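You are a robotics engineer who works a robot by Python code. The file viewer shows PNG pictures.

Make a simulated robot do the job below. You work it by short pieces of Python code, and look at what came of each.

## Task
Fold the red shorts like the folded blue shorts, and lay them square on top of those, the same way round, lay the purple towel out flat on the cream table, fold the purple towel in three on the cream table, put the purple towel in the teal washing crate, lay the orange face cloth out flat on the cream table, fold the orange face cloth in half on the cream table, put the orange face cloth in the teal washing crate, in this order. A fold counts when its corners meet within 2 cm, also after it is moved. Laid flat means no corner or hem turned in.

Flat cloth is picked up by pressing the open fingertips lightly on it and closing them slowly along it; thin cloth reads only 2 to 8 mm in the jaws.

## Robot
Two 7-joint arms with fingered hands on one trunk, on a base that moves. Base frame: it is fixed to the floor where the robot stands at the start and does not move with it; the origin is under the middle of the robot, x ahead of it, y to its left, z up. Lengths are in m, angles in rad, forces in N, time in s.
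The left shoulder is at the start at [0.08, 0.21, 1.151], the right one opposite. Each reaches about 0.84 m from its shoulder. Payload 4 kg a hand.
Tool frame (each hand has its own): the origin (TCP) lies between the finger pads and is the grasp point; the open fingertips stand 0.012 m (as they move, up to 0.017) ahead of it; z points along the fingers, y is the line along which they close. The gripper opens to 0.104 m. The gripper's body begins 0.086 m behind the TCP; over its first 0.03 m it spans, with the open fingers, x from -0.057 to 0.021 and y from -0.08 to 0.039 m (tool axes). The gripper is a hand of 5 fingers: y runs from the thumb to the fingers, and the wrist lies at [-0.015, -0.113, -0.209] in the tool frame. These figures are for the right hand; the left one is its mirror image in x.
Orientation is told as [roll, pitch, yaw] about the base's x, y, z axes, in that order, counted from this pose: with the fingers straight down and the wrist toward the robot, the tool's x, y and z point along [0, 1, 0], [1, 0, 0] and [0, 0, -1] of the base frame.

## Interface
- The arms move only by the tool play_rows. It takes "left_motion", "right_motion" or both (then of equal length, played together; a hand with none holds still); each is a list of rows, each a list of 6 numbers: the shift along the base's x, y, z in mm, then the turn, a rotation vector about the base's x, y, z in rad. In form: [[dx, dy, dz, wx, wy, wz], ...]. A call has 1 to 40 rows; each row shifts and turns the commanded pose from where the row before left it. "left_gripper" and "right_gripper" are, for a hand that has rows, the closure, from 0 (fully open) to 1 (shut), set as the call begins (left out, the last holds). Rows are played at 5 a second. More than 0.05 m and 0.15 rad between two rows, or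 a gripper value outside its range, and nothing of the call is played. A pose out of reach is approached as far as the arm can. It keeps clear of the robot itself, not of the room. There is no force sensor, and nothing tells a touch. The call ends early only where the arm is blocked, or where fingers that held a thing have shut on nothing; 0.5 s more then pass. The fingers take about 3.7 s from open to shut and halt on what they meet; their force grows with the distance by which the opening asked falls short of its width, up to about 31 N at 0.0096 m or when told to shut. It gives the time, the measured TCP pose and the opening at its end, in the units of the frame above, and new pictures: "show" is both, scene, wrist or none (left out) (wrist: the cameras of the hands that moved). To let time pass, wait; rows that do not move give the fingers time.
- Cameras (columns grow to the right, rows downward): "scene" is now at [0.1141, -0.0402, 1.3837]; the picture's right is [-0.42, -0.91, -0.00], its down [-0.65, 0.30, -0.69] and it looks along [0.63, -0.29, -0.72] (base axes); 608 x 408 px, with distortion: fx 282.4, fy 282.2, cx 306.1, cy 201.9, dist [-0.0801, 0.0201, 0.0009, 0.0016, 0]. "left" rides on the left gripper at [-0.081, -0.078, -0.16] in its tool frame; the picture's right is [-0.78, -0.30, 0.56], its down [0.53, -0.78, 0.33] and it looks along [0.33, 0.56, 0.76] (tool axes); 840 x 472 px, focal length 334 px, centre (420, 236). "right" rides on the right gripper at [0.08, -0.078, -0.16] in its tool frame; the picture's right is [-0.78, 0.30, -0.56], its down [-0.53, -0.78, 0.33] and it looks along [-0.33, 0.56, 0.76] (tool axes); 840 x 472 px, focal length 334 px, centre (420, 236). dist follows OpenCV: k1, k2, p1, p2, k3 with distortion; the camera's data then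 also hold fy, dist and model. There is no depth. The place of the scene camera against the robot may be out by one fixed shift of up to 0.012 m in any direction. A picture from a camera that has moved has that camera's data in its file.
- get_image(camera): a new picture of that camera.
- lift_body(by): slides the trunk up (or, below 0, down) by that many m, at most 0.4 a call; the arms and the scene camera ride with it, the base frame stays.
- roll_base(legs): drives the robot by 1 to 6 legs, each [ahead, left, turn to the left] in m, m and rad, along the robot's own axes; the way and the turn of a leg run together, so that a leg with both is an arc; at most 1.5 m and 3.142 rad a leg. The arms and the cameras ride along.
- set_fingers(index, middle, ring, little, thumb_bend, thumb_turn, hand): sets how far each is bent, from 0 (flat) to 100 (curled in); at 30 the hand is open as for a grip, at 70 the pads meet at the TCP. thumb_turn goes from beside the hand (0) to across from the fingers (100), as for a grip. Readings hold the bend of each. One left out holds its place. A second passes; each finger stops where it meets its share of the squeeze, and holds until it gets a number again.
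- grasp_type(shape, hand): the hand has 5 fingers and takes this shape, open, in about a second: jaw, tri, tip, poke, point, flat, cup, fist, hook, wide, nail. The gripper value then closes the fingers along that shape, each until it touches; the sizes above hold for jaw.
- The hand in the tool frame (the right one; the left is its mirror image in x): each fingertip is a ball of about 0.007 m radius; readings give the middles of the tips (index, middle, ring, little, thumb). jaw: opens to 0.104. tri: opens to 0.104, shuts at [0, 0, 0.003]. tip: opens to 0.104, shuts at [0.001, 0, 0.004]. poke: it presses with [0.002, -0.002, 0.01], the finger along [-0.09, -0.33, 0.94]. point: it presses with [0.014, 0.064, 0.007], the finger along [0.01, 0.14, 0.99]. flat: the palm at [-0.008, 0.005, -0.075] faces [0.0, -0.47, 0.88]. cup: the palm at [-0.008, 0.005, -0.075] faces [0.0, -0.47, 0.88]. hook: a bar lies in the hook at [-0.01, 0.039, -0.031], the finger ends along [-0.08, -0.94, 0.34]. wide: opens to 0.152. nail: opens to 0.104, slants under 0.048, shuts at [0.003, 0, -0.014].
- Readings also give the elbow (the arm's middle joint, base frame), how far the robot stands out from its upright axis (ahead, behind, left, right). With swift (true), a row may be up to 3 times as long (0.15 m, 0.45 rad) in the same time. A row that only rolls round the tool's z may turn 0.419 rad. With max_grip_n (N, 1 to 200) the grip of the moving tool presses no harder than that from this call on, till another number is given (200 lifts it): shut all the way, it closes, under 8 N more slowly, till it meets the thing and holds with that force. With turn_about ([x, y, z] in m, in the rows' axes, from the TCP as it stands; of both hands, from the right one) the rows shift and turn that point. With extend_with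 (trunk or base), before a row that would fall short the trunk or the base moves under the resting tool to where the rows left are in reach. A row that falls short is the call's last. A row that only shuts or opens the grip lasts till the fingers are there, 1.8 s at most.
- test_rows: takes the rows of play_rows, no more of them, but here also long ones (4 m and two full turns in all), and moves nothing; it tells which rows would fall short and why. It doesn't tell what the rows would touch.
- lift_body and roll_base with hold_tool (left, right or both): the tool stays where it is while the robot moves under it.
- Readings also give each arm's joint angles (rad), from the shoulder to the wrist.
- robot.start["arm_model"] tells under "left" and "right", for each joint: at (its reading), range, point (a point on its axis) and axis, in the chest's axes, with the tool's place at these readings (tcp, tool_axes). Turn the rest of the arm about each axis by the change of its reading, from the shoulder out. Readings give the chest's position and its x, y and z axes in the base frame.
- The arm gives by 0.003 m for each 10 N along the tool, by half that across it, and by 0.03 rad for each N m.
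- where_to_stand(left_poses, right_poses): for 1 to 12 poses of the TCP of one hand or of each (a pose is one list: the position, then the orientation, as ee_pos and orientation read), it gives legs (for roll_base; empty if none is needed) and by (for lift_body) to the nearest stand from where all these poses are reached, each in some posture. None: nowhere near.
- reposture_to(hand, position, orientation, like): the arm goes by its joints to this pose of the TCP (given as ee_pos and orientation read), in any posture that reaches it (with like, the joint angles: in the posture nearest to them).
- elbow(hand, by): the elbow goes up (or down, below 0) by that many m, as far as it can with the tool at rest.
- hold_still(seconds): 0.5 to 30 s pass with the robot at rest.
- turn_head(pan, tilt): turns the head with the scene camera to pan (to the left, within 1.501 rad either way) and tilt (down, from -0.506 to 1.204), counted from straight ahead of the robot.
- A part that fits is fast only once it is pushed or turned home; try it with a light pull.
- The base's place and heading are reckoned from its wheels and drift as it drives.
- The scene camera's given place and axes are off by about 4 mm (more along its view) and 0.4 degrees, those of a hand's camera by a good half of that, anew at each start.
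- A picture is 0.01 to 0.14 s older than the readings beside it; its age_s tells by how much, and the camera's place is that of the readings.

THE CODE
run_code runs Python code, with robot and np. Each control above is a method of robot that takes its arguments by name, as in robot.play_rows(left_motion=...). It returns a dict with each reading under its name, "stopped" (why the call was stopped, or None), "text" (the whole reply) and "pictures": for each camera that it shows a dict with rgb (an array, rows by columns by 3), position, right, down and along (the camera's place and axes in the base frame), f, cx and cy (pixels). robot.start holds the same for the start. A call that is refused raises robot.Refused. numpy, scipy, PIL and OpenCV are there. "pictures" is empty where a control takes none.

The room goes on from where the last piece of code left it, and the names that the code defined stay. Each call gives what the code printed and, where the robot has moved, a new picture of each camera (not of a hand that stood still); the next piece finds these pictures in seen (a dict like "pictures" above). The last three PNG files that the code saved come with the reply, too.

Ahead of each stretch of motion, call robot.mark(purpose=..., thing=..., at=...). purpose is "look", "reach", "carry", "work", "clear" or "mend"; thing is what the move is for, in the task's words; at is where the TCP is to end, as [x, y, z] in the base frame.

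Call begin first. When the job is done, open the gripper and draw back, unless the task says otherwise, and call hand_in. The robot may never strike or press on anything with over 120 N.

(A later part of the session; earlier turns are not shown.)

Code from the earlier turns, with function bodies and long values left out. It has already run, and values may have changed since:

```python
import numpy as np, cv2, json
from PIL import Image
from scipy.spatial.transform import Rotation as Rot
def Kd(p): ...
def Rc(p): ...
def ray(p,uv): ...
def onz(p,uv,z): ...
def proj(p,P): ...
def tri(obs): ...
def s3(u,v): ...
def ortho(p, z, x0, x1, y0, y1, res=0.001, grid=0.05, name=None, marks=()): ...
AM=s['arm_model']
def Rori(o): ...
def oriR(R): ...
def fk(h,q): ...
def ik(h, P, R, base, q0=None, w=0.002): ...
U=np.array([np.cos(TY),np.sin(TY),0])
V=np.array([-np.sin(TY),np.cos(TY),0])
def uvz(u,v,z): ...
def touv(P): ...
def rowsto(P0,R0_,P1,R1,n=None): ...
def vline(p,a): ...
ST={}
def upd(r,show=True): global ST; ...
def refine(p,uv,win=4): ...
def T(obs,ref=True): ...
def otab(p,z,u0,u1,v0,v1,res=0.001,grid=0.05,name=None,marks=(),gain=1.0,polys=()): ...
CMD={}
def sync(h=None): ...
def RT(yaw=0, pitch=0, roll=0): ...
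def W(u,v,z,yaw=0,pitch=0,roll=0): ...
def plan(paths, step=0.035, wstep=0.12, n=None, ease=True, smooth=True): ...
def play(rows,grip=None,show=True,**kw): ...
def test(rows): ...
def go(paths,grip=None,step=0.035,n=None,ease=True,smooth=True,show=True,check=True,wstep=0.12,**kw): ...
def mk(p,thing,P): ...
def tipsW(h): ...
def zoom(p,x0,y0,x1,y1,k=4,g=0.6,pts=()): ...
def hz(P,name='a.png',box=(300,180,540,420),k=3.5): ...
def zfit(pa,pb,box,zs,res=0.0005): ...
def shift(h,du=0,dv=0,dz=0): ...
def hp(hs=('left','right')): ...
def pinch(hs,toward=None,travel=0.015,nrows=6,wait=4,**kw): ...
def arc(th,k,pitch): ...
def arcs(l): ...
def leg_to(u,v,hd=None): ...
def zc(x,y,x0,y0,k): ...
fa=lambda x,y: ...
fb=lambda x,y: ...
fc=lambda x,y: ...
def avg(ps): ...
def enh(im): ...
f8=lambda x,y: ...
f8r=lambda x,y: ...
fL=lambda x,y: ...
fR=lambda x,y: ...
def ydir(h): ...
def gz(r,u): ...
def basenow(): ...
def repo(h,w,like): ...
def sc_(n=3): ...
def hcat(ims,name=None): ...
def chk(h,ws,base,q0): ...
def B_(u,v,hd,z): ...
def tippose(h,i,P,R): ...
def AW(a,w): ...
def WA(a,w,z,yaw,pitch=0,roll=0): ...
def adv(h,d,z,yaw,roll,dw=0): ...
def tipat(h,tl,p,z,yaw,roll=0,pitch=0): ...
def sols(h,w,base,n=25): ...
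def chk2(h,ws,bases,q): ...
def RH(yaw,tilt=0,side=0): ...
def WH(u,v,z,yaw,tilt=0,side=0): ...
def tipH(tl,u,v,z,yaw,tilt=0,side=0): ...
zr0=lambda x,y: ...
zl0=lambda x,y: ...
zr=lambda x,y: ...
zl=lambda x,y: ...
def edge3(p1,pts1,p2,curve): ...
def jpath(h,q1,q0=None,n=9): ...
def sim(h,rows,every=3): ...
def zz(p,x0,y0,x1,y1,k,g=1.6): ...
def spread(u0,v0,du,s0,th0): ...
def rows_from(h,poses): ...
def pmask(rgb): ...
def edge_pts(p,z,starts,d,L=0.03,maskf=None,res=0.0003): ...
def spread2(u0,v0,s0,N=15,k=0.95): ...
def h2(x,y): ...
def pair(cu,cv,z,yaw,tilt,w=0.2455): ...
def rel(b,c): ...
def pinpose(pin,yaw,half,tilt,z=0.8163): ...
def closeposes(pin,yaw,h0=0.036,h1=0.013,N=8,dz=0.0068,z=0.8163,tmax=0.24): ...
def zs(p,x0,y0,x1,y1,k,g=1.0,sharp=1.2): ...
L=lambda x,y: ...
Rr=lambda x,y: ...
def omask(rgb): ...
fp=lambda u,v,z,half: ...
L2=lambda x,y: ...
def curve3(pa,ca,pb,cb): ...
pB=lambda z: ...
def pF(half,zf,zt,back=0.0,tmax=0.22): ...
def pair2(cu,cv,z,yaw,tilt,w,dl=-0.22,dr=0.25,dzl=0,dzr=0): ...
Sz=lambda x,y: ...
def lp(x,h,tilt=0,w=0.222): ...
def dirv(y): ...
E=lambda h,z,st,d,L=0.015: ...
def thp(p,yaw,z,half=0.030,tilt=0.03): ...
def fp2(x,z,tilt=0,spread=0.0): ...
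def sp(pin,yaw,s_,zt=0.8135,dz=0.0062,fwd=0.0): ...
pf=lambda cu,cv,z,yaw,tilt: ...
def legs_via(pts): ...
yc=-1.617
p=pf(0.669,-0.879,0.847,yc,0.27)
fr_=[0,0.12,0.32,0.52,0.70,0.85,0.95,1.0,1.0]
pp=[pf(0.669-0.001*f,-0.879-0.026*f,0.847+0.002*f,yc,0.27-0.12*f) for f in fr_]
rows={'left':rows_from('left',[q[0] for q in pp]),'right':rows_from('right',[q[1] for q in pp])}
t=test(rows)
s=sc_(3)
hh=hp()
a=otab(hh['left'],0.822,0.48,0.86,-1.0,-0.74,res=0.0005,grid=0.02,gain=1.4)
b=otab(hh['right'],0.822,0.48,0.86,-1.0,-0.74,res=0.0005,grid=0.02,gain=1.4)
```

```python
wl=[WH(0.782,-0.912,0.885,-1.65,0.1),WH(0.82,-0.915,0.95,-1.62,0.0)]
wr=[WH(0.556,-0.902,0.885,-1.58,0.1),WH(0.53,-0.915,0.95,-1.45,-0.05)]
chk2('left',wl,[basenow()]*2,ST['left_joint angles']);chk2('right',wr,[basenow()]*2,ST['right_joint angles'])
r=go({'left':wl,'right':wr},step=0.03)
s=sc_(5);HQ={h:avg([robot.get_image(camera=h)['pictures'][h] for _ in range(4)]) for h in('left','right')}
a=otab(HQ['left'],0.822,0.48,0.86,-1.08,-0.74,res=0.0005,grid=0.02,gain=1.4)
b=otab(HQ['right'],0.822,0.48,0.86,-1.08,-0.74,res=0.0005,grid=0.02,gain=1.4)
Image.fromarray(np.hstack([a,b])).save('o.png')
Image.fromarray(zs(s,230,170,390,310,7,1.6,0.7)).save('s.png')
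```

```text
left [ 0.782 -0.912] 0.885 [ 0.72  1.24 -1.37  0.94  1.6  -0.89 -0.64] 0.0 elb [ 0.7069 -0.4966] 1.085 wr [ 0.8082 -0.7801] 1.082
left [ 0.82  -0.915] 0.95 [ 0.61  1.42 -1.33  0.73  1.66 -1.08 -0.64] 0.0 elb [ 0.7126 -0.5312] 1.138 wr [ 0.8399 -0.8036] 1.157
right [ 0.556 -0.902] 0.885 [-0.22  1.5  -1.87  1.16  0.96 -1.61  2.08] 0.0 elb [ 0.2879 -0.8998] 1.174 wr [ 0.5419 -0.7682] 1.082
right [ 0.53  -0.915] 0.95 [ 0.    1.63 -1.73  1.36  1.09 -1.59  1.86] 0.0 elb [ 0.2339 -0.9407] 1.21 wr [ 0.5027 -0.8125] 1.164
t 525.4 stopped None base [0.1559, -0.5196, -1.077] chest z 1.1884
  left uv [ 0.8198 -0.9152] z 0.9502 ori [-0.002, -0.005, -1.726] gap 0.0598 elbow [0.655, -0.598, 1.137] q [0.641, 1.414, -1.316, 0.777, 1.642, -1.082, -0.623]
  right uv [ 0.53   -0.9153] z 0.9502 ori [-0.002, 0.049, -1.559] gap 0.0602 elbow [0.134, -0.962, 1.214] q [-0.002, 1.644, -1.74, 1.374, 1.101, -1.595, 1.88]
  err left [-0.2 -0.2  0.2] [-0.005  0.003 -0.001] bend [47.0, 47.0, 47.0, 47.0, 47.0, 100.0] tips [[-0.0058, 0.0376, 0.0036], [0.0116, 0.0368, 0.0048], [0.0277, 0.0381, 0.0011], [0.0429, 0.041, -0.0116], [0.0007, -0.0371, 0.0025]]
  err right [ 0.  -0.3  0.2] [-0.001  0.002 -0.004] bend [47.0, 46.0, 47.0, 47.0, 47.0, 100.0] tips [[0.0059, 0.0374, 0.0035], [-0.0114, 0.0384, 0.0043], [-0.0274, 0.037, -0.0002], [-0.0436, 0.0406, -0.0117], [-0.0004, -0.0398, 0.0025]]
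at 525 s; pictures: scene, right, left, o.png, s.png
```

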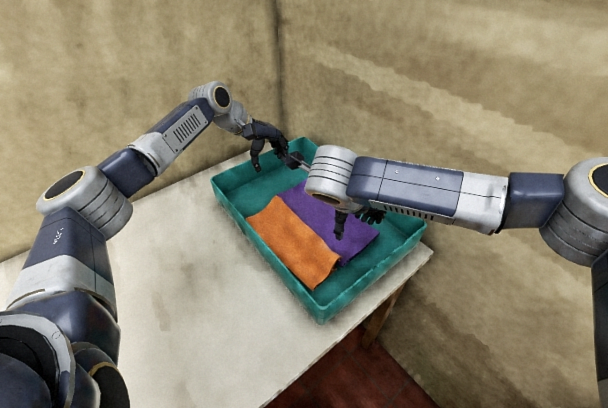

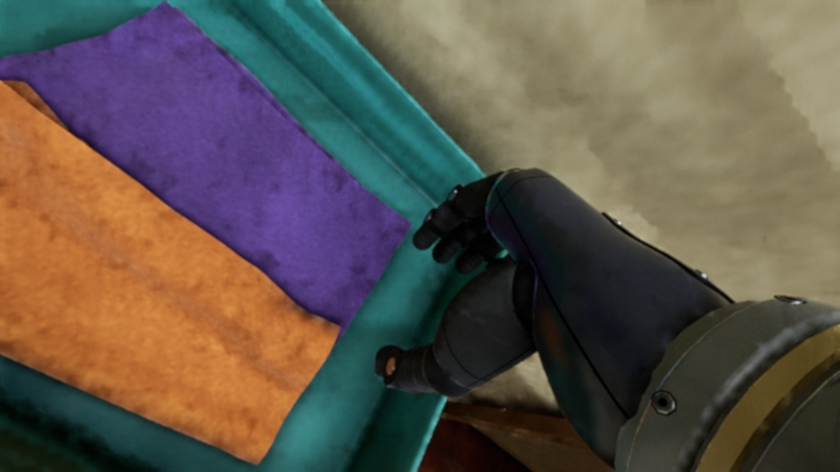

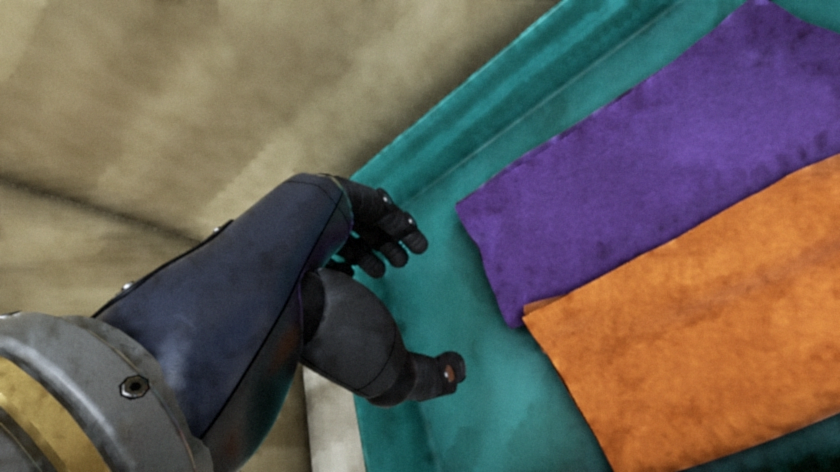

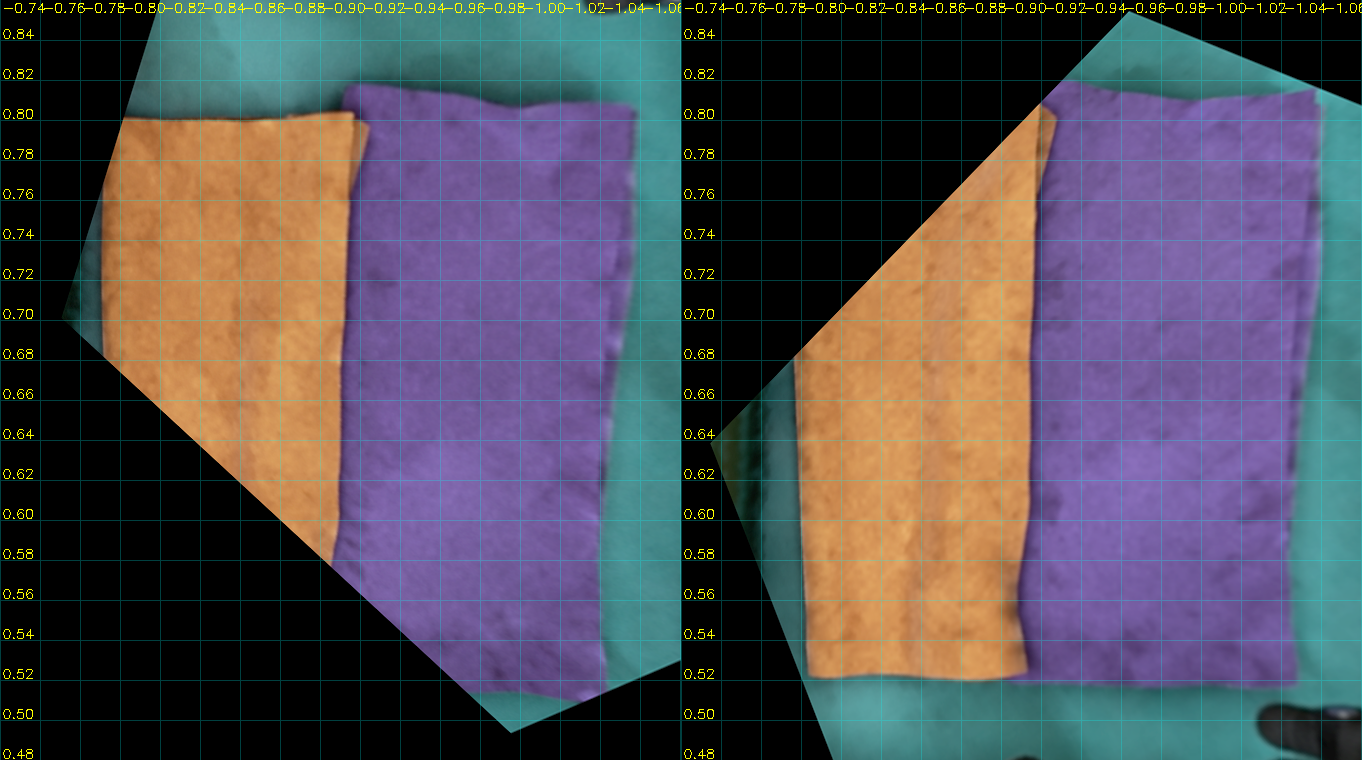

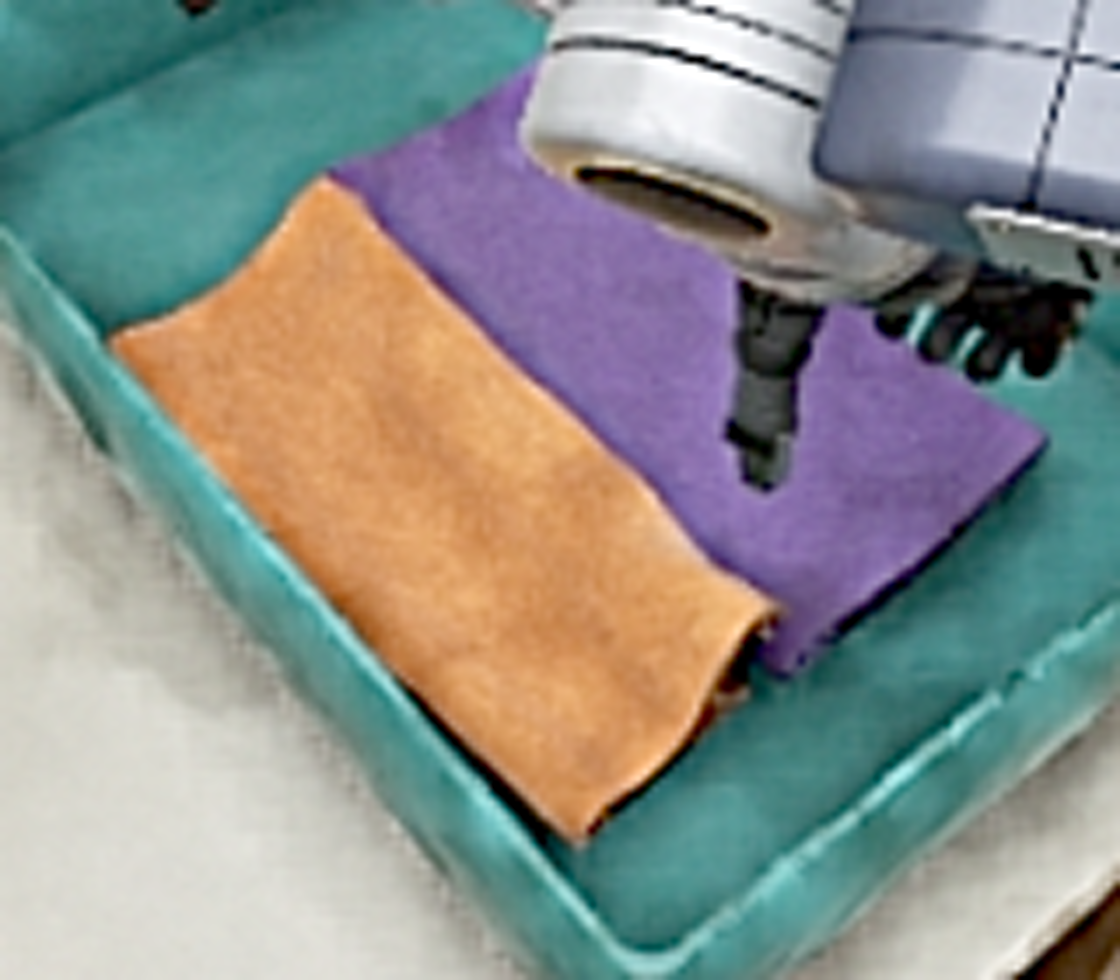

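```python
s=sc_(10)
Image.fromarray(zs(s,305,240,355,295,18,2.0,1.0)).save('s.png')
Image.fromarray(zs(HQ['right'],230,250,380,470,5,1.6,0.8)).save('r.png')
print(touv(np.array(HQ['right']['position'])),HQ['right']['position'][2],touv(np.array(s['position'])),s['position'][2])
print('top corner');T([(HQ['right'],(340,326)),(s,zc(778,608,230,170,7))],False)
print('fold corner');T([(HQ['right'],(259,465)),(s,zc(583,838,230,170,7))],False)
```

```text
[ 0.602  -0.8368] 1.1137 [ 0.2978 -0.5879] 1.4215
top corner
[ 0.5288 -0.9075] 0.8331 [0.0029, 0.0029]
fold corner
[ 0.5182 -0.8027] 0.811 [0.0001, 0.0001]
at 525 s; pictures: s.png, r.png
```

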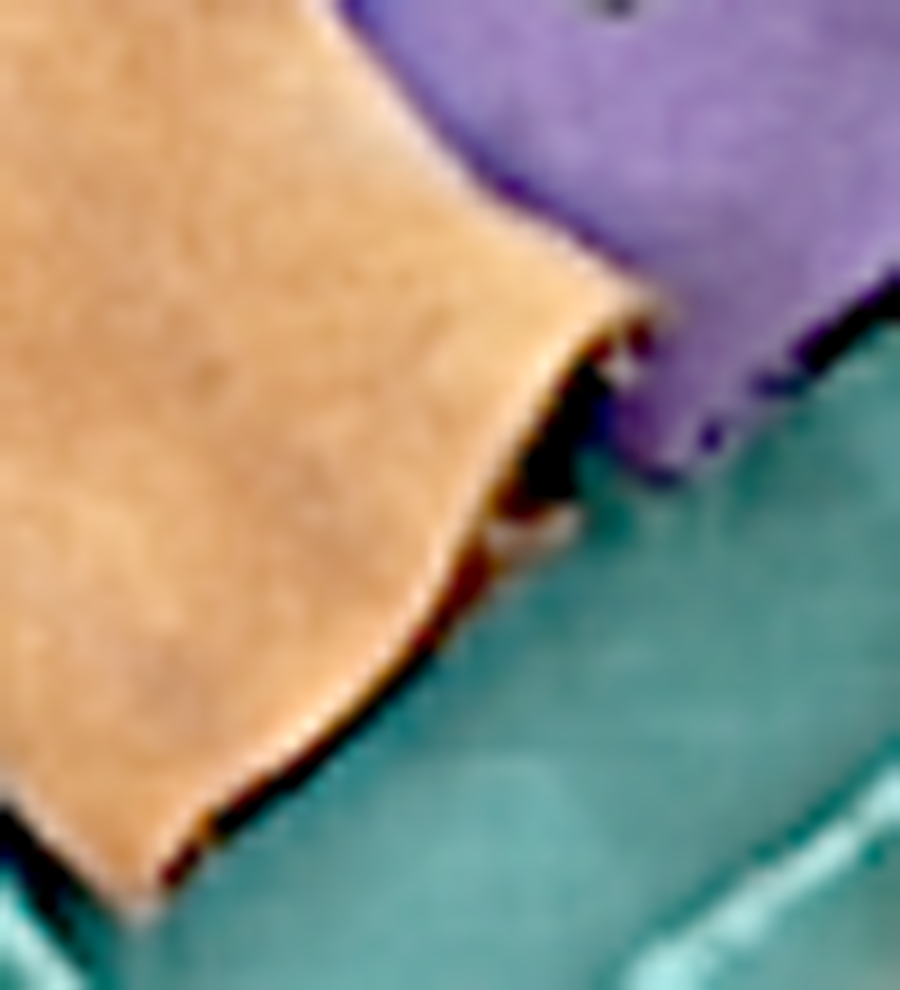

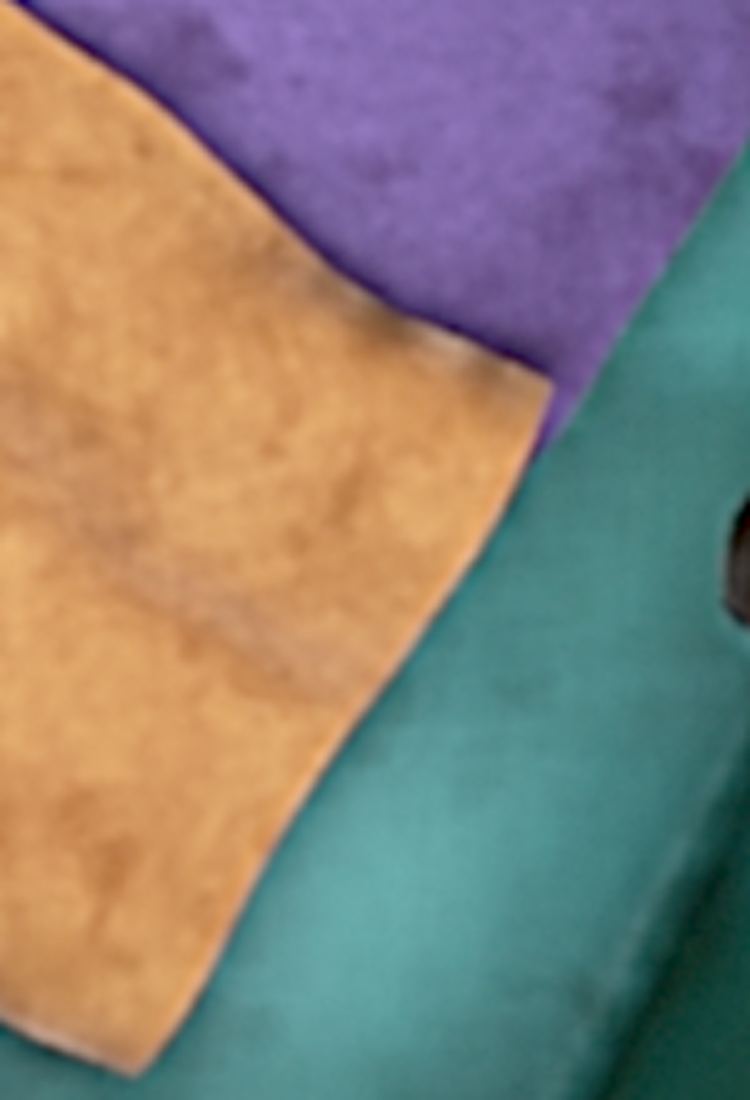

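```python
tgt=uvz(0.523,-0.885,0.818)
camr=np.array([0.08,-0.078,-0.16]);cr=np.array([[-0.78,0.30,-0.56],[-0.53,-0.78,0.33],[-0.33,0.56,0.76]])
bn=basenow();Rb=Rot.from_euler('z',bn[2]).as_matrix();sh=Rb@np.array([0.08,-0.21,0])+np.array([bn[0],bn[1],bn[3]])
res=[]
for yaw in np.arange(-1.4,0.01,0.2):
  for tilt in(-0.2,0,0.2,0.4,0.6):
    for side in(-0.6,-0.3,0,0.3,0.6):
      R=RH(yaw,tilt,side)
      for u in np.arange(0.36,0.57,0.04):
        for v in np.arange(-1.0,-0.83,0.04):
          P=uvz(u,v,0.93);C=P+R@camr;d=cr@(R.T@(tgt-C));px=420+334*d[0]/d[2];py=236+334*d[1]/d[2]
          if not(d[2]>0 and 60<px<350 and 40<py<440): continue
          wr=P+R@np.array([-0.015,-0.113,-0.209]);dw=np.linalg.norm(wr-sh)
          if dw<0.31: continue
          cu=touv(C);ang=np.arctan2(0.523-cu[0],C[2]-0.818)
          mv=Rot.from_matrix(R@CMD['right'][1].T).magnitude()
          res.append((round(float(ang),2),round(yaw,1),tilt,side,round(u,2),round(v,2),cu.round(2).tolist(),round(C[2],2),round(dw,2),int(px),int(py),round(mv,2)))
res=[q for q in res if q[0]<0.72]
res.sort(key=lambda q:-(q[0]-0.15*q[-1]))
for q in res[:14]:
    w=WH(q[4],q[5],0.93,q[1],q[2],q[3]);qq,e,el=ik('right',w[0],w[1],bn,ST['right_joint angles']);print(q,qq,e,touv(el).round(2),el[2])
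```

```text
(0.71, np.float64(-0.8), 0.4, 0.6, np.float64(0.4), np.float64(-1.0), [0.31, -0.9], np.float64(1.07), np.float64(0.31), 186, 372, 0.89) [ 1.21  1.18 -1.9   1.91  0.3  -0.4   1.55] 0.0001 [-0.1 -0.9] 1.081
(0.71, np.float64(-0.6), 0.2, 0.3, np.float64(0.36), np.float64(-1.0), [0.29, -0.91], np.float64(1.09), np.float64(0.32), 189, 220, 0.9) [ 1.01  1.82 -2.14  1.88  0.74 -0.13  1.4 ] 0.0001 [-0.05 -0.94] 1.274
(0.7, np.float64(-0.6), 0.4, 0.3, np.float64(0.4), np.float64(-1.0), [0.31, -0.89], np.float64(1.07), np.float64(0.31), 162, 290, 0.94) [ 1.09  1.42 -1.95  1.9   0.36 -0.37  1.41] 0.0001 [-0.08 -0.94] 1.151
(0.68, np.float64(-0.8), 0, 0.6, np.float64(0.36), np.float64(-1.0), [0.29, -0.96], np.float64(1.11), np.float64(0.35), 232, 260, 0.87) [ 1.2   1.11 -1.54  1.74  1.42 -0.87  0.44] 0.0001 [-0.09 -0.89] 1.055
(0.68, np.float64(-0.8), 0, 0.6, np.float64(0.36), np.float64(-0.96), [0.29, -0.92], np.float64(1.11), np.float64(0.32), 273, 245, 0.87) [ 1.24  1.22 -1.7   1.88  1.37 -0.73  0.62] 0.0001 [-0.1 -0.9] 1.089
(0.66, np.float64(-1.0), 0, 0.6, np.float64(0.36), np.float64(-1.0), [0.3, -0.95], np.float64(1.11), np.float64(0.32), 203, 295, 0.74) [ 1.18  1.45 -1.86  1.86  1.21 -0.49  1.06] 0.0001 [-0.1  -0.92] 1.161
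(0.69, np.float64(-0.6), 0, 0.6, np.float64(0.36), np.float64(-1.0), [0.28, -0.98], np.float64(1.11), np.float64(0.39), 263, 233, 1.02) [ 1.1   0.99 -1.34  1.6   1.52 -1.11  0.12] 0.0001 [-0.06 -0.89] 1.021
(0.69, np.float64(-0.6), 0, 0.6, np.float64(0.36), np.float64(-0.96), [0.28, -0.94], np.float64(1.11), np.float64(0.35), 302, 224, 1.02) [ 1.18  1.01 -1.47  1.75  1.49 -1.03  0.23] 0.0001 [-0.07 -0.88] 1.03
(0.69, np.float64(-0.6), 0, 0.6, np.float64(0.36), np.float64(-0.92), [0.28, -0.9], np.float64(1.11), np.float64(0.32), 339, 216, 1.02) [ 1.24  1.09 -1.61  1.9   1.46 -0.9   0.37] 0.0001 [-0.09 -0.88] 1.051
(0.69, np.float64(-0.6), 0.6, 0.3, np.float64(0.44), np.float64(-1.0), [0.34, -0.87], np.float64(1.04), np.float64(0.32), 133, 372, 1.02) [ 1.07  1.12 -1.9   1.86 -0.13 -0.45  1.59] 0.0001 [-0.06 -0.92] 1.065
(0.69, np.float64(-0.6), 0.6, 0, np.float64(0.44), np.float64(-1.0), [0.36, -0.85], np.float64(1.02), np.float64(0.31), 81, 304, 1.06) [ 0.79  1.53 -2.17  1.92 -0.34 -0.79  2.01] 0.0001 [ 0.01 -0.97] 1.188
(0.68, np.float64(-0.6), 0.2, 0.6, np.float64(0.4), np.float64(-1.0), [0.3, -0.95], np.float64(1.09), np.float64(0.37), 241, 299, 1.0) [ 0.89  1.77 -2.24  1.68  0.7   0.17  1.68] 0.0001 [-0.02 -0.96] 1.262
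(0.68, np.float64(-0.6), 0.2, 0.6, np.float64(0.4), np.float64(-0.96), [0.3, -0.91], np.float64(1.09), np.float64(0.33), 286, 286, 1.0) [ 0.97  1.7  -2.15  1.83  0.75  0.01  1.54] 0.0001 [-0.04 -0.95] 1.239
(0.7, np.float64(-0.4), 0, 0.6, np.float64(0.36), np.float64(-1.0), [0.28, -0.99], np.float64(1.11), np.float64(0.42), 295, 212, 1.18) [ 0.98  0.97 -1.2   1.45  1.6  -1.29 -0.12] 0.0001 [-0.03 -0.9 ] 1.014
at 525 s; pictures: none, as the robot has not moved
```

```python
res=[]
for yaw in np.arange(-1.4,0.21,0.2):
  for tilt in(-0.2,0,0.2,0.4,0.6):
    for side in(-0.6,-0.3,0,0.3,0.6,0.9):
      R=RH(yaw,tilt,side)
      for u in np.arange(0.40,0.61,0.04):
        for v in np.arange(-1.0,-0.75,0.04):
          P=uvz(u,v,0.92);C=P+R@camr;d=cr@(R.T@(tgt-C));px=420+334*d[0]/d[2];py=236+334*d[1]/d[2]
          if not(d[2]>0 and 60<px<360 and 40<py<440): continue
          wr=P+R@np.array([-0.015,-0.113,-0.209]);dw=np.linalg.norm(wr-sh)
          if dw<0.31 or touv(wr)[0]<0.33 or touv(wr)[1]<-1.0: continue
          cu=touv(C);ang=np.arctan2(0.523-cu[0],C[2]-0.818)
          mv=Rot.from_matrix(R@CMD['right'][1].T).magnitude()
          res.append((round(float(ang),2),round(float(yaw),1),tilt,side,round(float(u),2),round(float(v),2),cu.round(2).tolist(),round(float(C[2]),2),round(float(dw),2),int(px),int(py),round(float(mv),2)))
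res.sort(key=lambda q:-(q[0]-0.12*q[-1]))
n=0
for q in res[:80]:
    w=WH(q[4],q[5],0.92,q[1],q[2],q[3]);qq,e,el=ik('right',w[0],w[1],bn,ST['right_joint angles'])
    if touv(el)[0]>0.06 and qq[5]<-0.3 and n<14: print(q,qq,e,touv(el).round(2),el[2]);n+=1
```

```text
(0.82, 0.2, 0.6, -0.6, 0.56, -0.92, [0.39, -0.84], 0.95, 0.39, 177, 327, 1.99) [ 0.22  1.78 -2.55  1.6  -1.07 -0.7   2.4 ] 0.0002 [ 0.18 -0.96] 1.267
(0.82, 0.2, 0.6, -0.6, 0.56, -0.88, [0.39, -0.8], 0.95, 0.37, 216, 395, 1.99) [ 0.18  1.77 -2.52  1.7  -0.9  -0.74  2.22] 0.0001 [ 0.19 -0.95] 1.265
(0.73, -0.0, 0.4, -0.6, 0.52, -1.0, [0.39, -0.87], 0.97, 0.38, 125, 156, 1.72) [ 0.55  1.58 -2.11  1.65 -0.18 -0.41  1.27] 0.0001 [ 0.08 -0.98] 1.204
(0.73, -0.0, 0.4, -0.6, 0.52, -0.96, [0.39, -0.83], 0.97, 0.35, 184, 225, 1.72) [ 0.46  1.66 -2.19  1.75 -0.21 -0.56  1.41] 0.0001 [ 0.11 -0.98] 1.227
(0.73, -0.0, 0.4, -0.6, 0.52, -0.92, [0.39, -0.79], 0.97, 0.33, 230, 280, 1.72) [ 0.35  1.71 -2.26  1.84 -0.19 -0.72  1.49] 0.0001 [ 0.14 -0.97] 1.244
(0.73, -0.0, 0.4, -0.6, 0.52, -0.88, [0.39, -0.75], 0.97, 0.31, 266, 323, 1.72) [ 0.24  1.74 -2.3   1.91 -0.13 -0.86  1.53] 0.0001 [ 0.17 -0.96] 1.253
(0.74, -0.0, 0.6, -0.6, 0.56, -0.96, [0.41, -0.84], 0.95, 0.39, 114, 280, 1.82) [ 0.34  1.66 -2.35  1.59 -0.77 -0.61  2.02] 0.0001 [ 0.14 -0.97] 1.231
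(0.74, -0.0, 0.6, -0.6, 0.56, -0.92, [0.41, -0.8], 0.95, 0.37, 176, 350, 1.82) [ 0.28  1.67 -2.36  1.69 -0.62 -0.72  1.9 ] 0.0001 [ 0.16 -0.97] 1.233
(0.74, -0.0, 0.6, -0.6, 0.56, -0.88, [0.41, -0.76], 0.95, 0.35, 225, 404, 1.82) [ 0.19  1.68 -2.39  1.77 -0.5  -0.84  1.84] 0.0001 [ 0.19 -0.96] 1.238
(0.68, -0.6, 0.6, -0.6, 0.48, -0.96, [0.42, -0.78], 0.95, 0.33, 146, 224, 1.33) [ 0.1   1.73 -2.46  1.86  0.05 -1.36  1.83] 0.0 [ 0.21 -0.95] 1.252
(0.68, -0.6, 0.6, -0.6, 0.48, -0.92, [0.42, -0.74], 0.95, 0.31, 211, 257, 1.33) [-0.01  1.71 -2.46  1.91  0.12 -1.48  1.84] 0.0 [ 0.24 -0.93] 1.247
(0.68, -0.6, 0.6, -0.6, 0.48, -0.76, [0.42, -0.58], 0.95, 0.32, 332, 318, 1.33) [-0.51  1.6  -2.33  1.91  0.47 -1.89  1.9 ] 0.0 [ 0.34 -0.83] 1.213
(0.66, -0.4, 0.6, -0.6, 0.52, -0.96, [0.42, -0.79], 0.95, 0.35, 140, 275, 1.49) [ 0.16  1.72 -2.44  1.78 -0.15 -1.11  1.8 ] 0.0001 [ 0.19 -0.95] 1.249
(0.66, -0.4, 0.6, -0.6, 0.52, -0.92, [0.42, -0.75], 0.95, 0.33, 207, 314, 1.49) [ 0.07  1.72 -2.44  1.84 -0.08 -1.24  1.79] 0.0001 [ 0.22 -0.94] 1.248
at 525 s; pictures: none, as the robot has not moved
```

```python
ps=[hp() for _ in range(3)]
pl=avg([p['left'] for p in ps]); pr=avg([p['right'] for p in ps]); s=sc_(4)
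Image.fromarray(pl['rgb']).save('/tmp/a.png');Image.fromarray(pr['rgb']).save('/tmp/b.png');Image.fromarray(cv2.resize(s['rgb'],None,fx=2,fy=2,interpolation=cv2.INTER_CUBIC)).save('/tmp/c.png')
print(touv(np.array(pr['position'])),pr['position'][2],touv(np.array(pl['position'])),pl['position'][2],touv(np.array(s['position'])),s['position'][2])
```

```text
[ 0.602  -0.8368] 1.1137 [ 0.7436 -0.8328] 1.1096 [ 0.2978 -0.5879] 1.4215
at 525 s; pictures: a.png, b.png, c.png
```

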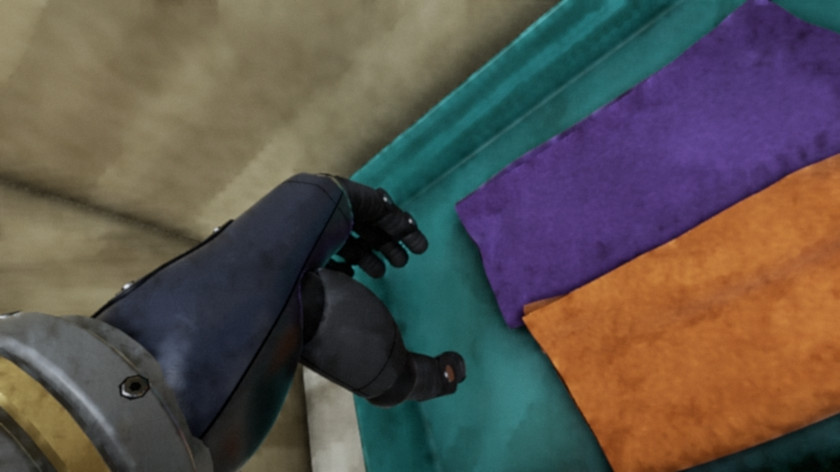

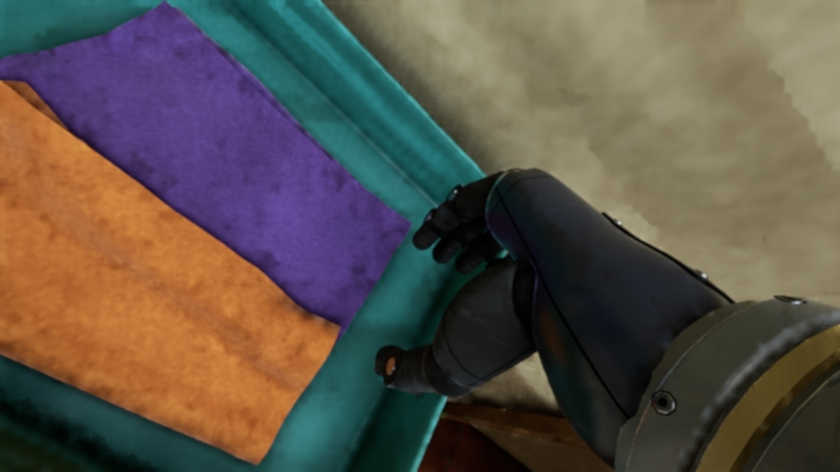

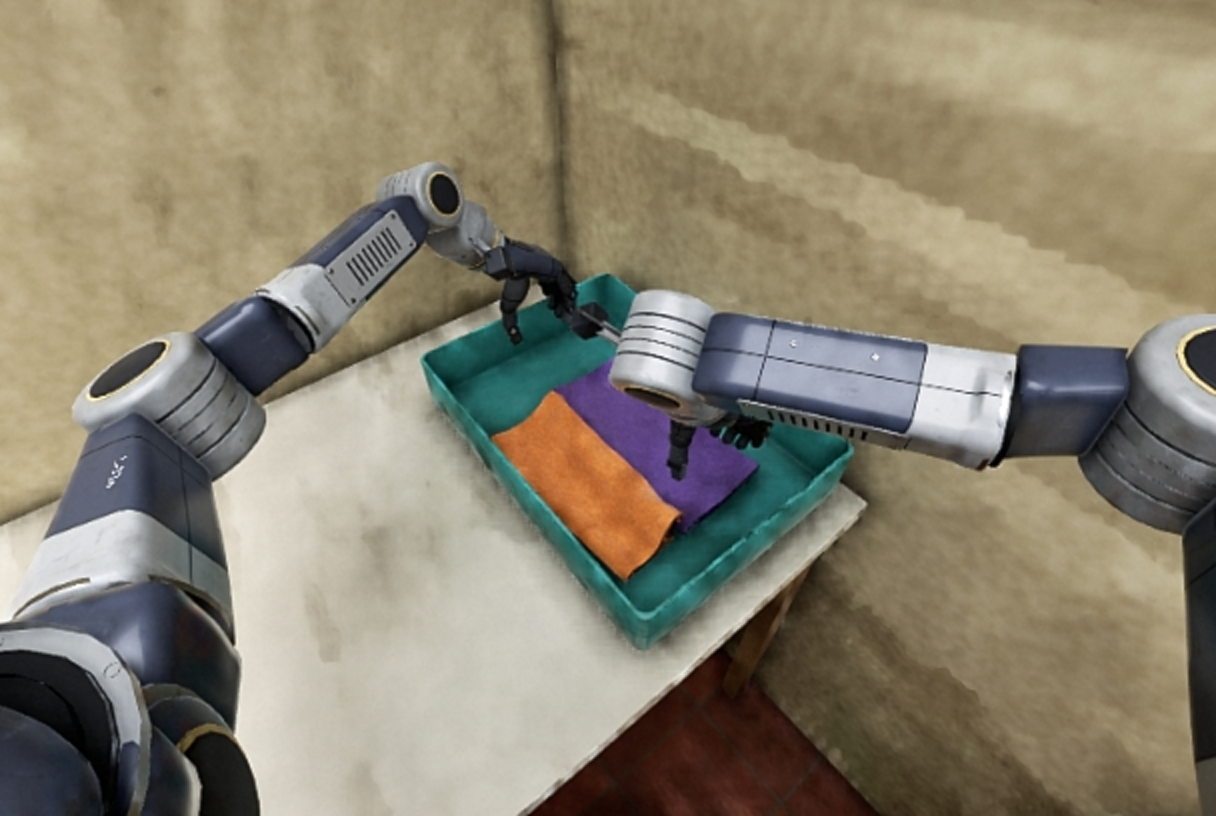

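```python
s=sc_(10)
Image.fromarray(zs(s,295,235,365,300,14,g=1.5,sharp=1.0)).save('/tmp/a.png')
Image.fromarray(zs(pr,230,260,390,470,5,g=1.2,sharp=0.8)).save('/tmp/b.png')
print(AM['right'].keys())
print(ST['right_joint angles'],ST['right_elbow'])
for w in [WH(0.48,-0.96,0.92,-0.6,0.6,-0.6),WH(0.52,-0.92,0.92,0.0,0.4,-0.6),WH(0.47,-0.96,0.93,-0.6,0.3,0)]:
    cam=w[0]+w[1]@np.array([0.08,-0.078,-0.16]); wr=w[0]+w[1]@np.array([-0.015,-0.113,-0.209])
    print('cam',touv(cam),cam[2].round(3),'wr',touv(wr),wr[2].round(3))
    print(test(plan({'right':[w]})))
```

```text
dict_keys(['at', 'range', 'point', 'axis', 'slides', 'tcp', 'tool_axes'])
[-0.002, 1.644, -1.74, 1.374, 1.101, -1.595, 1.88] [0.134, -0.962, 1.214]
cam [ 0.4176 -0.7771] 0.947 wr [ 0.3333 -0.8003] 1.018
every row is in reach
cam [ 0.3859 -0.7879] 0.971 wr [ 0.3345 -0.8485] 1.051
every row is in reach
cam [ 0.4146 -0.8252] 1.06 wr [ 0.3215 -0.8766] 1.096
every row is in reach
at 525 s; pictures: scene, a.png, b.png
```

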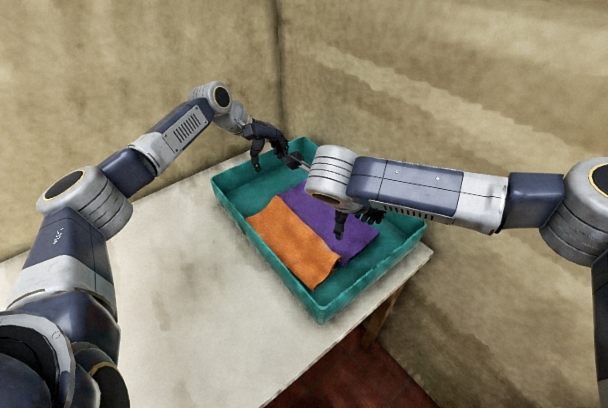

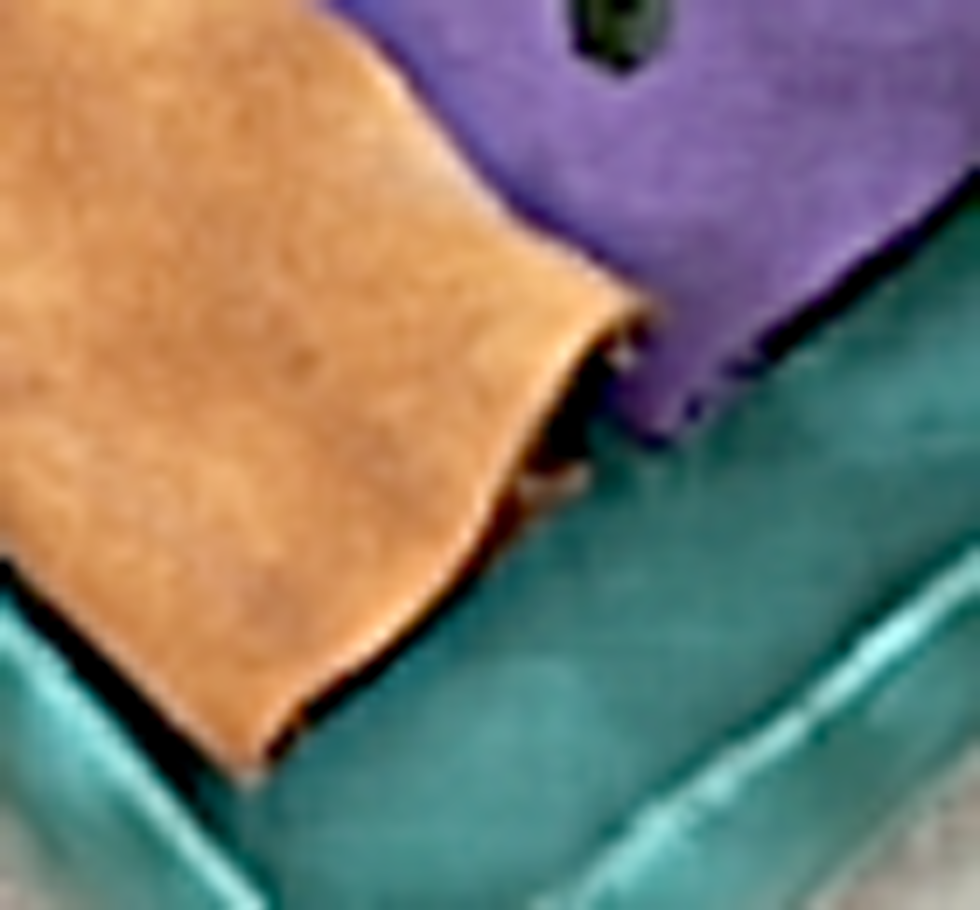

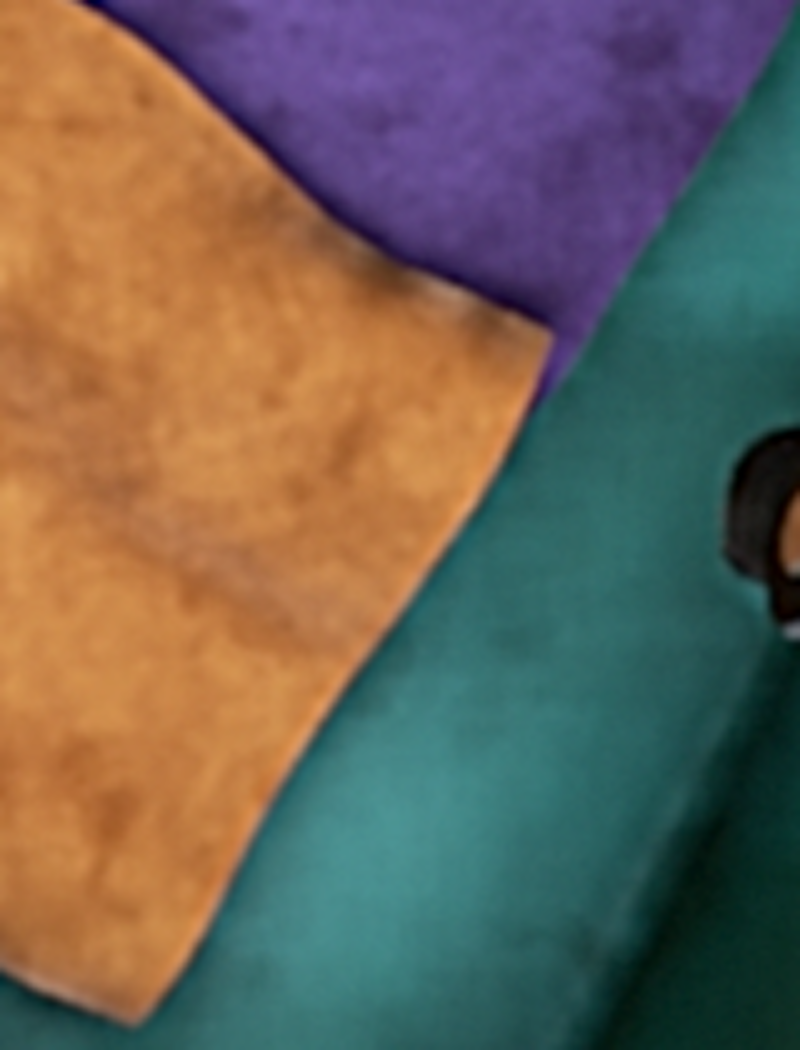

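```python
w=WH(0.52,-0.94,0.925,-0.2,0.45,-0.55)
cam=w[0]+w[1]@np.array([0.08,-0.078,-0.16]);print(touv(cam),cam[2])
rows=plan({'right':[w]})
P,R=CMD['right'];ws=[]
for r_ in rows['right']:
    P=P+np.array(r_[:3])/1000;R=Rot.from_rotvec(r_[3:]).as_matrix()@R;ws.append((P,R))
q=chk2('right',ws[1::2],[basenow()]*len(ws),ST['right_joint angles'])
print(test(rows))
# where would the corner be in the picture
ax=np.array([[-0.78,0.30,-0.56],[-0.53,-0.78,0.33],[-0.33,0.56,0.76]])
for X in [uvz(0.528,-0.908,0.83),uvz(0.52,-0.80,0.81),uvz(0.513,-1.06,0.82)]:
    c=ax@(w[1].T@(X-cam));print(420+334*c[0]/c[2],236+334*c[1]/c[2],c[2])
```

```text
[ 0.4079 -0.789 ] 0.9770856742189589
right [ 0.5289 -0.9178] 0.947 [ 0.02  1.65 -1.79  1.44  1.02 -1.52  1.81] 0.0 elb [ 0.229  -0.9422] 1.218 wr [ 0.4874 -0.8028] 1.154
right [ 0.5274 -0.9214] 0.944 [ 0.05  1.67 -1.87  1.54  0.9  -1.43  1.75] 0.0 elb [ 0.2204 -0.9461] 1.225 wr [ 0.4649 -0.7946] 1.136
right [ 0.526  -0.9251] 0.94 [ 0.09  1.69 -1.95  1.64  0.76 -1.34  1.69] 0.0 elb [ 0.2107 -0.9501] 1.233 wr [ 0.4386 -0.7917] 1.118
right [ 0.5245 -0.9288] 0.936 [ 0.13  1.71 -2.03  1.72  0.59 -1.23  1.65] 0.0 elb [ 0.1991 -0.9544] 1.239 wr [ 0.4137 -0.7943] 1.102
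right [ 0.523  -0.9325] 0.933 [ 0.18  1.72 -2.12  1.78  0.4  -1.12  1.62] 0.0 elb [ 0.1864 -0.9577] 1.244 wr [ 0.3879 -0.8048] 1.083
right [ 0.5215 -0.9361] 0.929 [ 0.24  1.73 -2.2   1.81  0.18 -1.    1.59] 0.0 elb [ 0.1718 -0.9623] 1.248 wr [ 0.3651 -0.8233] 1.067
right [ 0.5203 -0.9394] 0.926 [ 0.29  1.72 -2.26  1.82 -0.04 -0.88  1.58] 0.0 elb [ 0.1552 -0.9671] 1.247 wr [ 0.3469 -0.8384] 1.053
every row is in reach
240.69940654592713 292.25871222035994 0.19536722072390636
-17.65807465291482 161.3068731806443 0.12162493858067332
346.58302755791544 405.3885227878833 0.28809174253274566
at 525 s; pictures: scene
```

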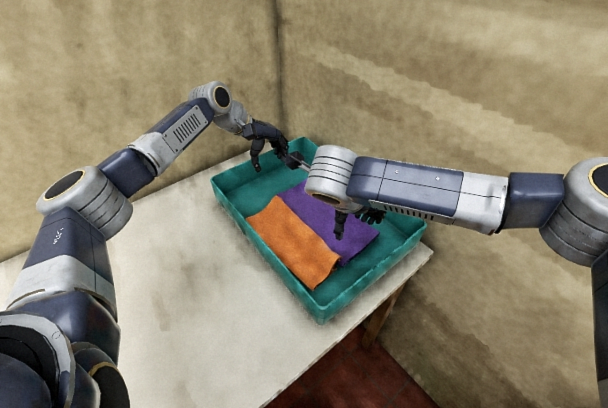

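```python
w=WH(0.515,-0.935,0.925,-0.25,0.45,-0.5)
cam=w[0]+w[1]@np.array([0.08,-0.078,-0.16]);print(touv(cam),cam[2])
mk('look','orange face cloth',w[0])
r=go({'right':[w]})
pr2=avg([hp(('right',))['right'] for _ in range(5)])
Image.fromarray(zs(pr2,0,100,420,420,3,g=1.4,sharp=0.8)).save('/tmp/a.png')
```

```text
[ 0.41   -0.7812] 0.9833066078151427
t 528.5 stopped None base [0.1559, -0.5196, -1.077] chest z 1.1877
  left uv [ 0.8194 -0.9153] z 0.9498 ori [-0.002, -0.005, -1.726] gap 0.0598 elbow [0.655, -0.598, 1.136] q [0.641, 1.414, -1.316, 0.777, 1.641, -1.082, -0.621]
  right uv [ 0.514  -0.9359] z 0.9247 ori [-0.541, -0.391, -0.124] gap 0.0602 elbow [0.045, -0.9821, 1.244] q [0.318, 1.719, -2.243, 1.866, -0.035, -0.902, 1.585]
  err right [-1.1 -0.8 -0.3] [0.004 0.    0.005] bend [47.0, 46.0, 47.0, 47.0, 47.0, 100.0] tips [[0.0059, 0.0374, 0.0035], [-0.0114, 0.0384, 0.0043], [-0.0274, 0.037, -0.0002], [-0.0436, 0.0406, -0.0117], [-0.0004, -0.0398, 0.0025]]
at 528 s; pictures: scene, right, a.png
```

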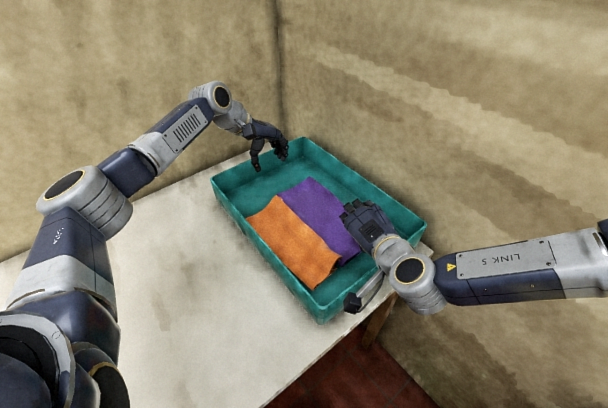

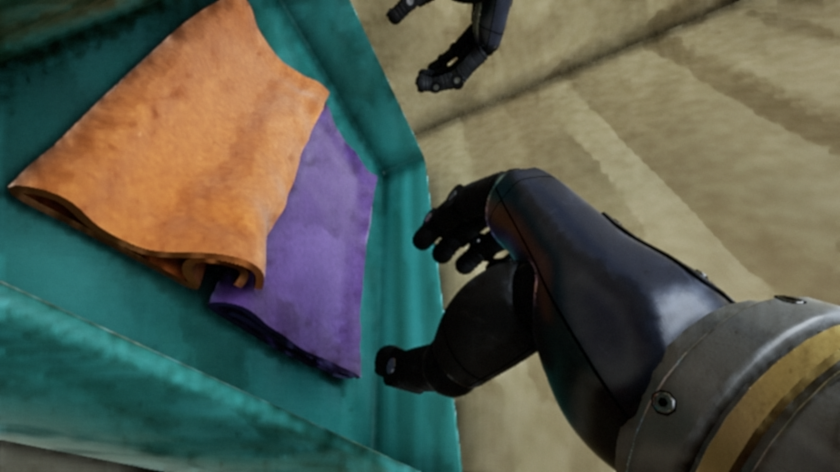

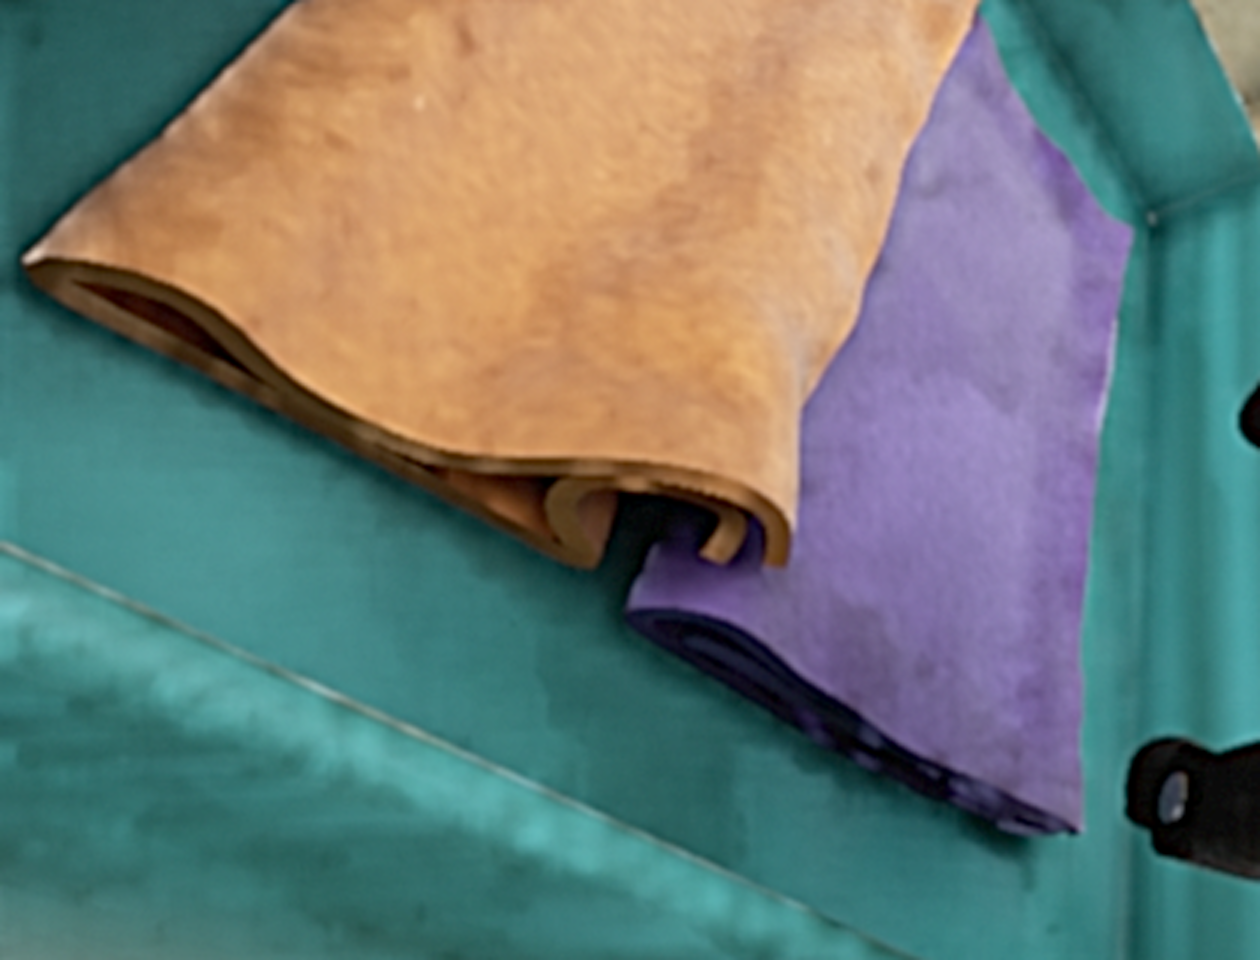

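```python
s2=sc_(6)
Image.fromarray(zs(pr2,160,230,290,320,9,g=1.7,sharp=0.8)).save('/tmp/a.png')
c3=lambda x,y: zc(x,y,0,100,3)
# fold corner
X=T([(pr2,c3(25,262)),(pr,zc(138,1025,230,260,5)),(s,zc(245,785,295,235,14))],False)
X=T([(pr2,c3(628,610)),(s,zc(660,445,295,235,14))],False)
X=T([(pr2,c3(778,565)),(pr,zc(552,333,230,260,5))],False)
def onu(p,uv,u):
    o,v=ray(p,uv);t=(u-o@U)/(v@U);return o+v*t
top=[(25,262),(100,265),(170,285),(230,330),(290,390),(370,430),(460,462),(560,468),(650,472),(720,485),(765,505),(780,535),(776,565)]
bot=[(25,262),(80,305),(200,355),(330,420),(440,480),(520,535),(588,565),(565,520),(565,495),(600,482),(680,490),(725,510),(735,530),(712,558)]
for nm,L in(('top',top),('bot',bot)):
    P=np.array([onu(pr2,c3(*a),0.524) for a in L])
    print(nm,[(round(float(x@V),3),round(float(x[2]),3)) for x in P],np.linalg.norm(np.diff(P,axis=0),axis=1).sum())
im=otab(pr,0.807,0.44,0.86,-1.12,-0.74,0.0005,0.02,None,gain=1.3)
im2=otab(pl,0.807,0.54,0.96,-1.12,-0.74,0.0005,0.02,None,gain=1.3)
Image.fromarray(np.hstack([im,im2])).save('/tmp/b.png')
otab(pr2,0.805,0.44,0.70,-0.98,-0.74,0.0003,0.02,'/tmp/c.png',gain=1.4)
```

```text
[ 0.5194 -0.801 ] 0.8107 [0.0024, 0.0015, 0.0027]
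[ 0.5106 -0.8867] 0.829 [0.0015, 0.0015]
[ 0.5296 -0.9072] 0.8378 [0.0018, 0.0018]
top [(-0.801, 0.808), (-0.806, 0.816), (-0.811, 0.82), (-0.82, 0.819), (-0.831, 0.814), (-0.842, 0.816), (-0.853, 0.821), (-0.861, 0.833), (-0.868, 0.845), (-0.876, 0.853), (-0.884, 0.855), (-0.892, 0.852), (-0.899, 0.845)] 0.12672846714269106
bot [(-0.801, 0.808), (-0.809, 0.806), (-0.821, 0.81), (-0.838, 0.813), (-0.855, 0.814), (-0.871, 0.812), (-0.883, 0.815), (-0.872, 0.822), (-0.867, 0.828), (-0.867, 0.836), (-0.874, 0.846), (-0.882, 0.848), (-0.887, 0.846), (-0.892, 0.836)] 0.1502674168311804
at 528 s; pictures: a.png, b.png, c.png
```

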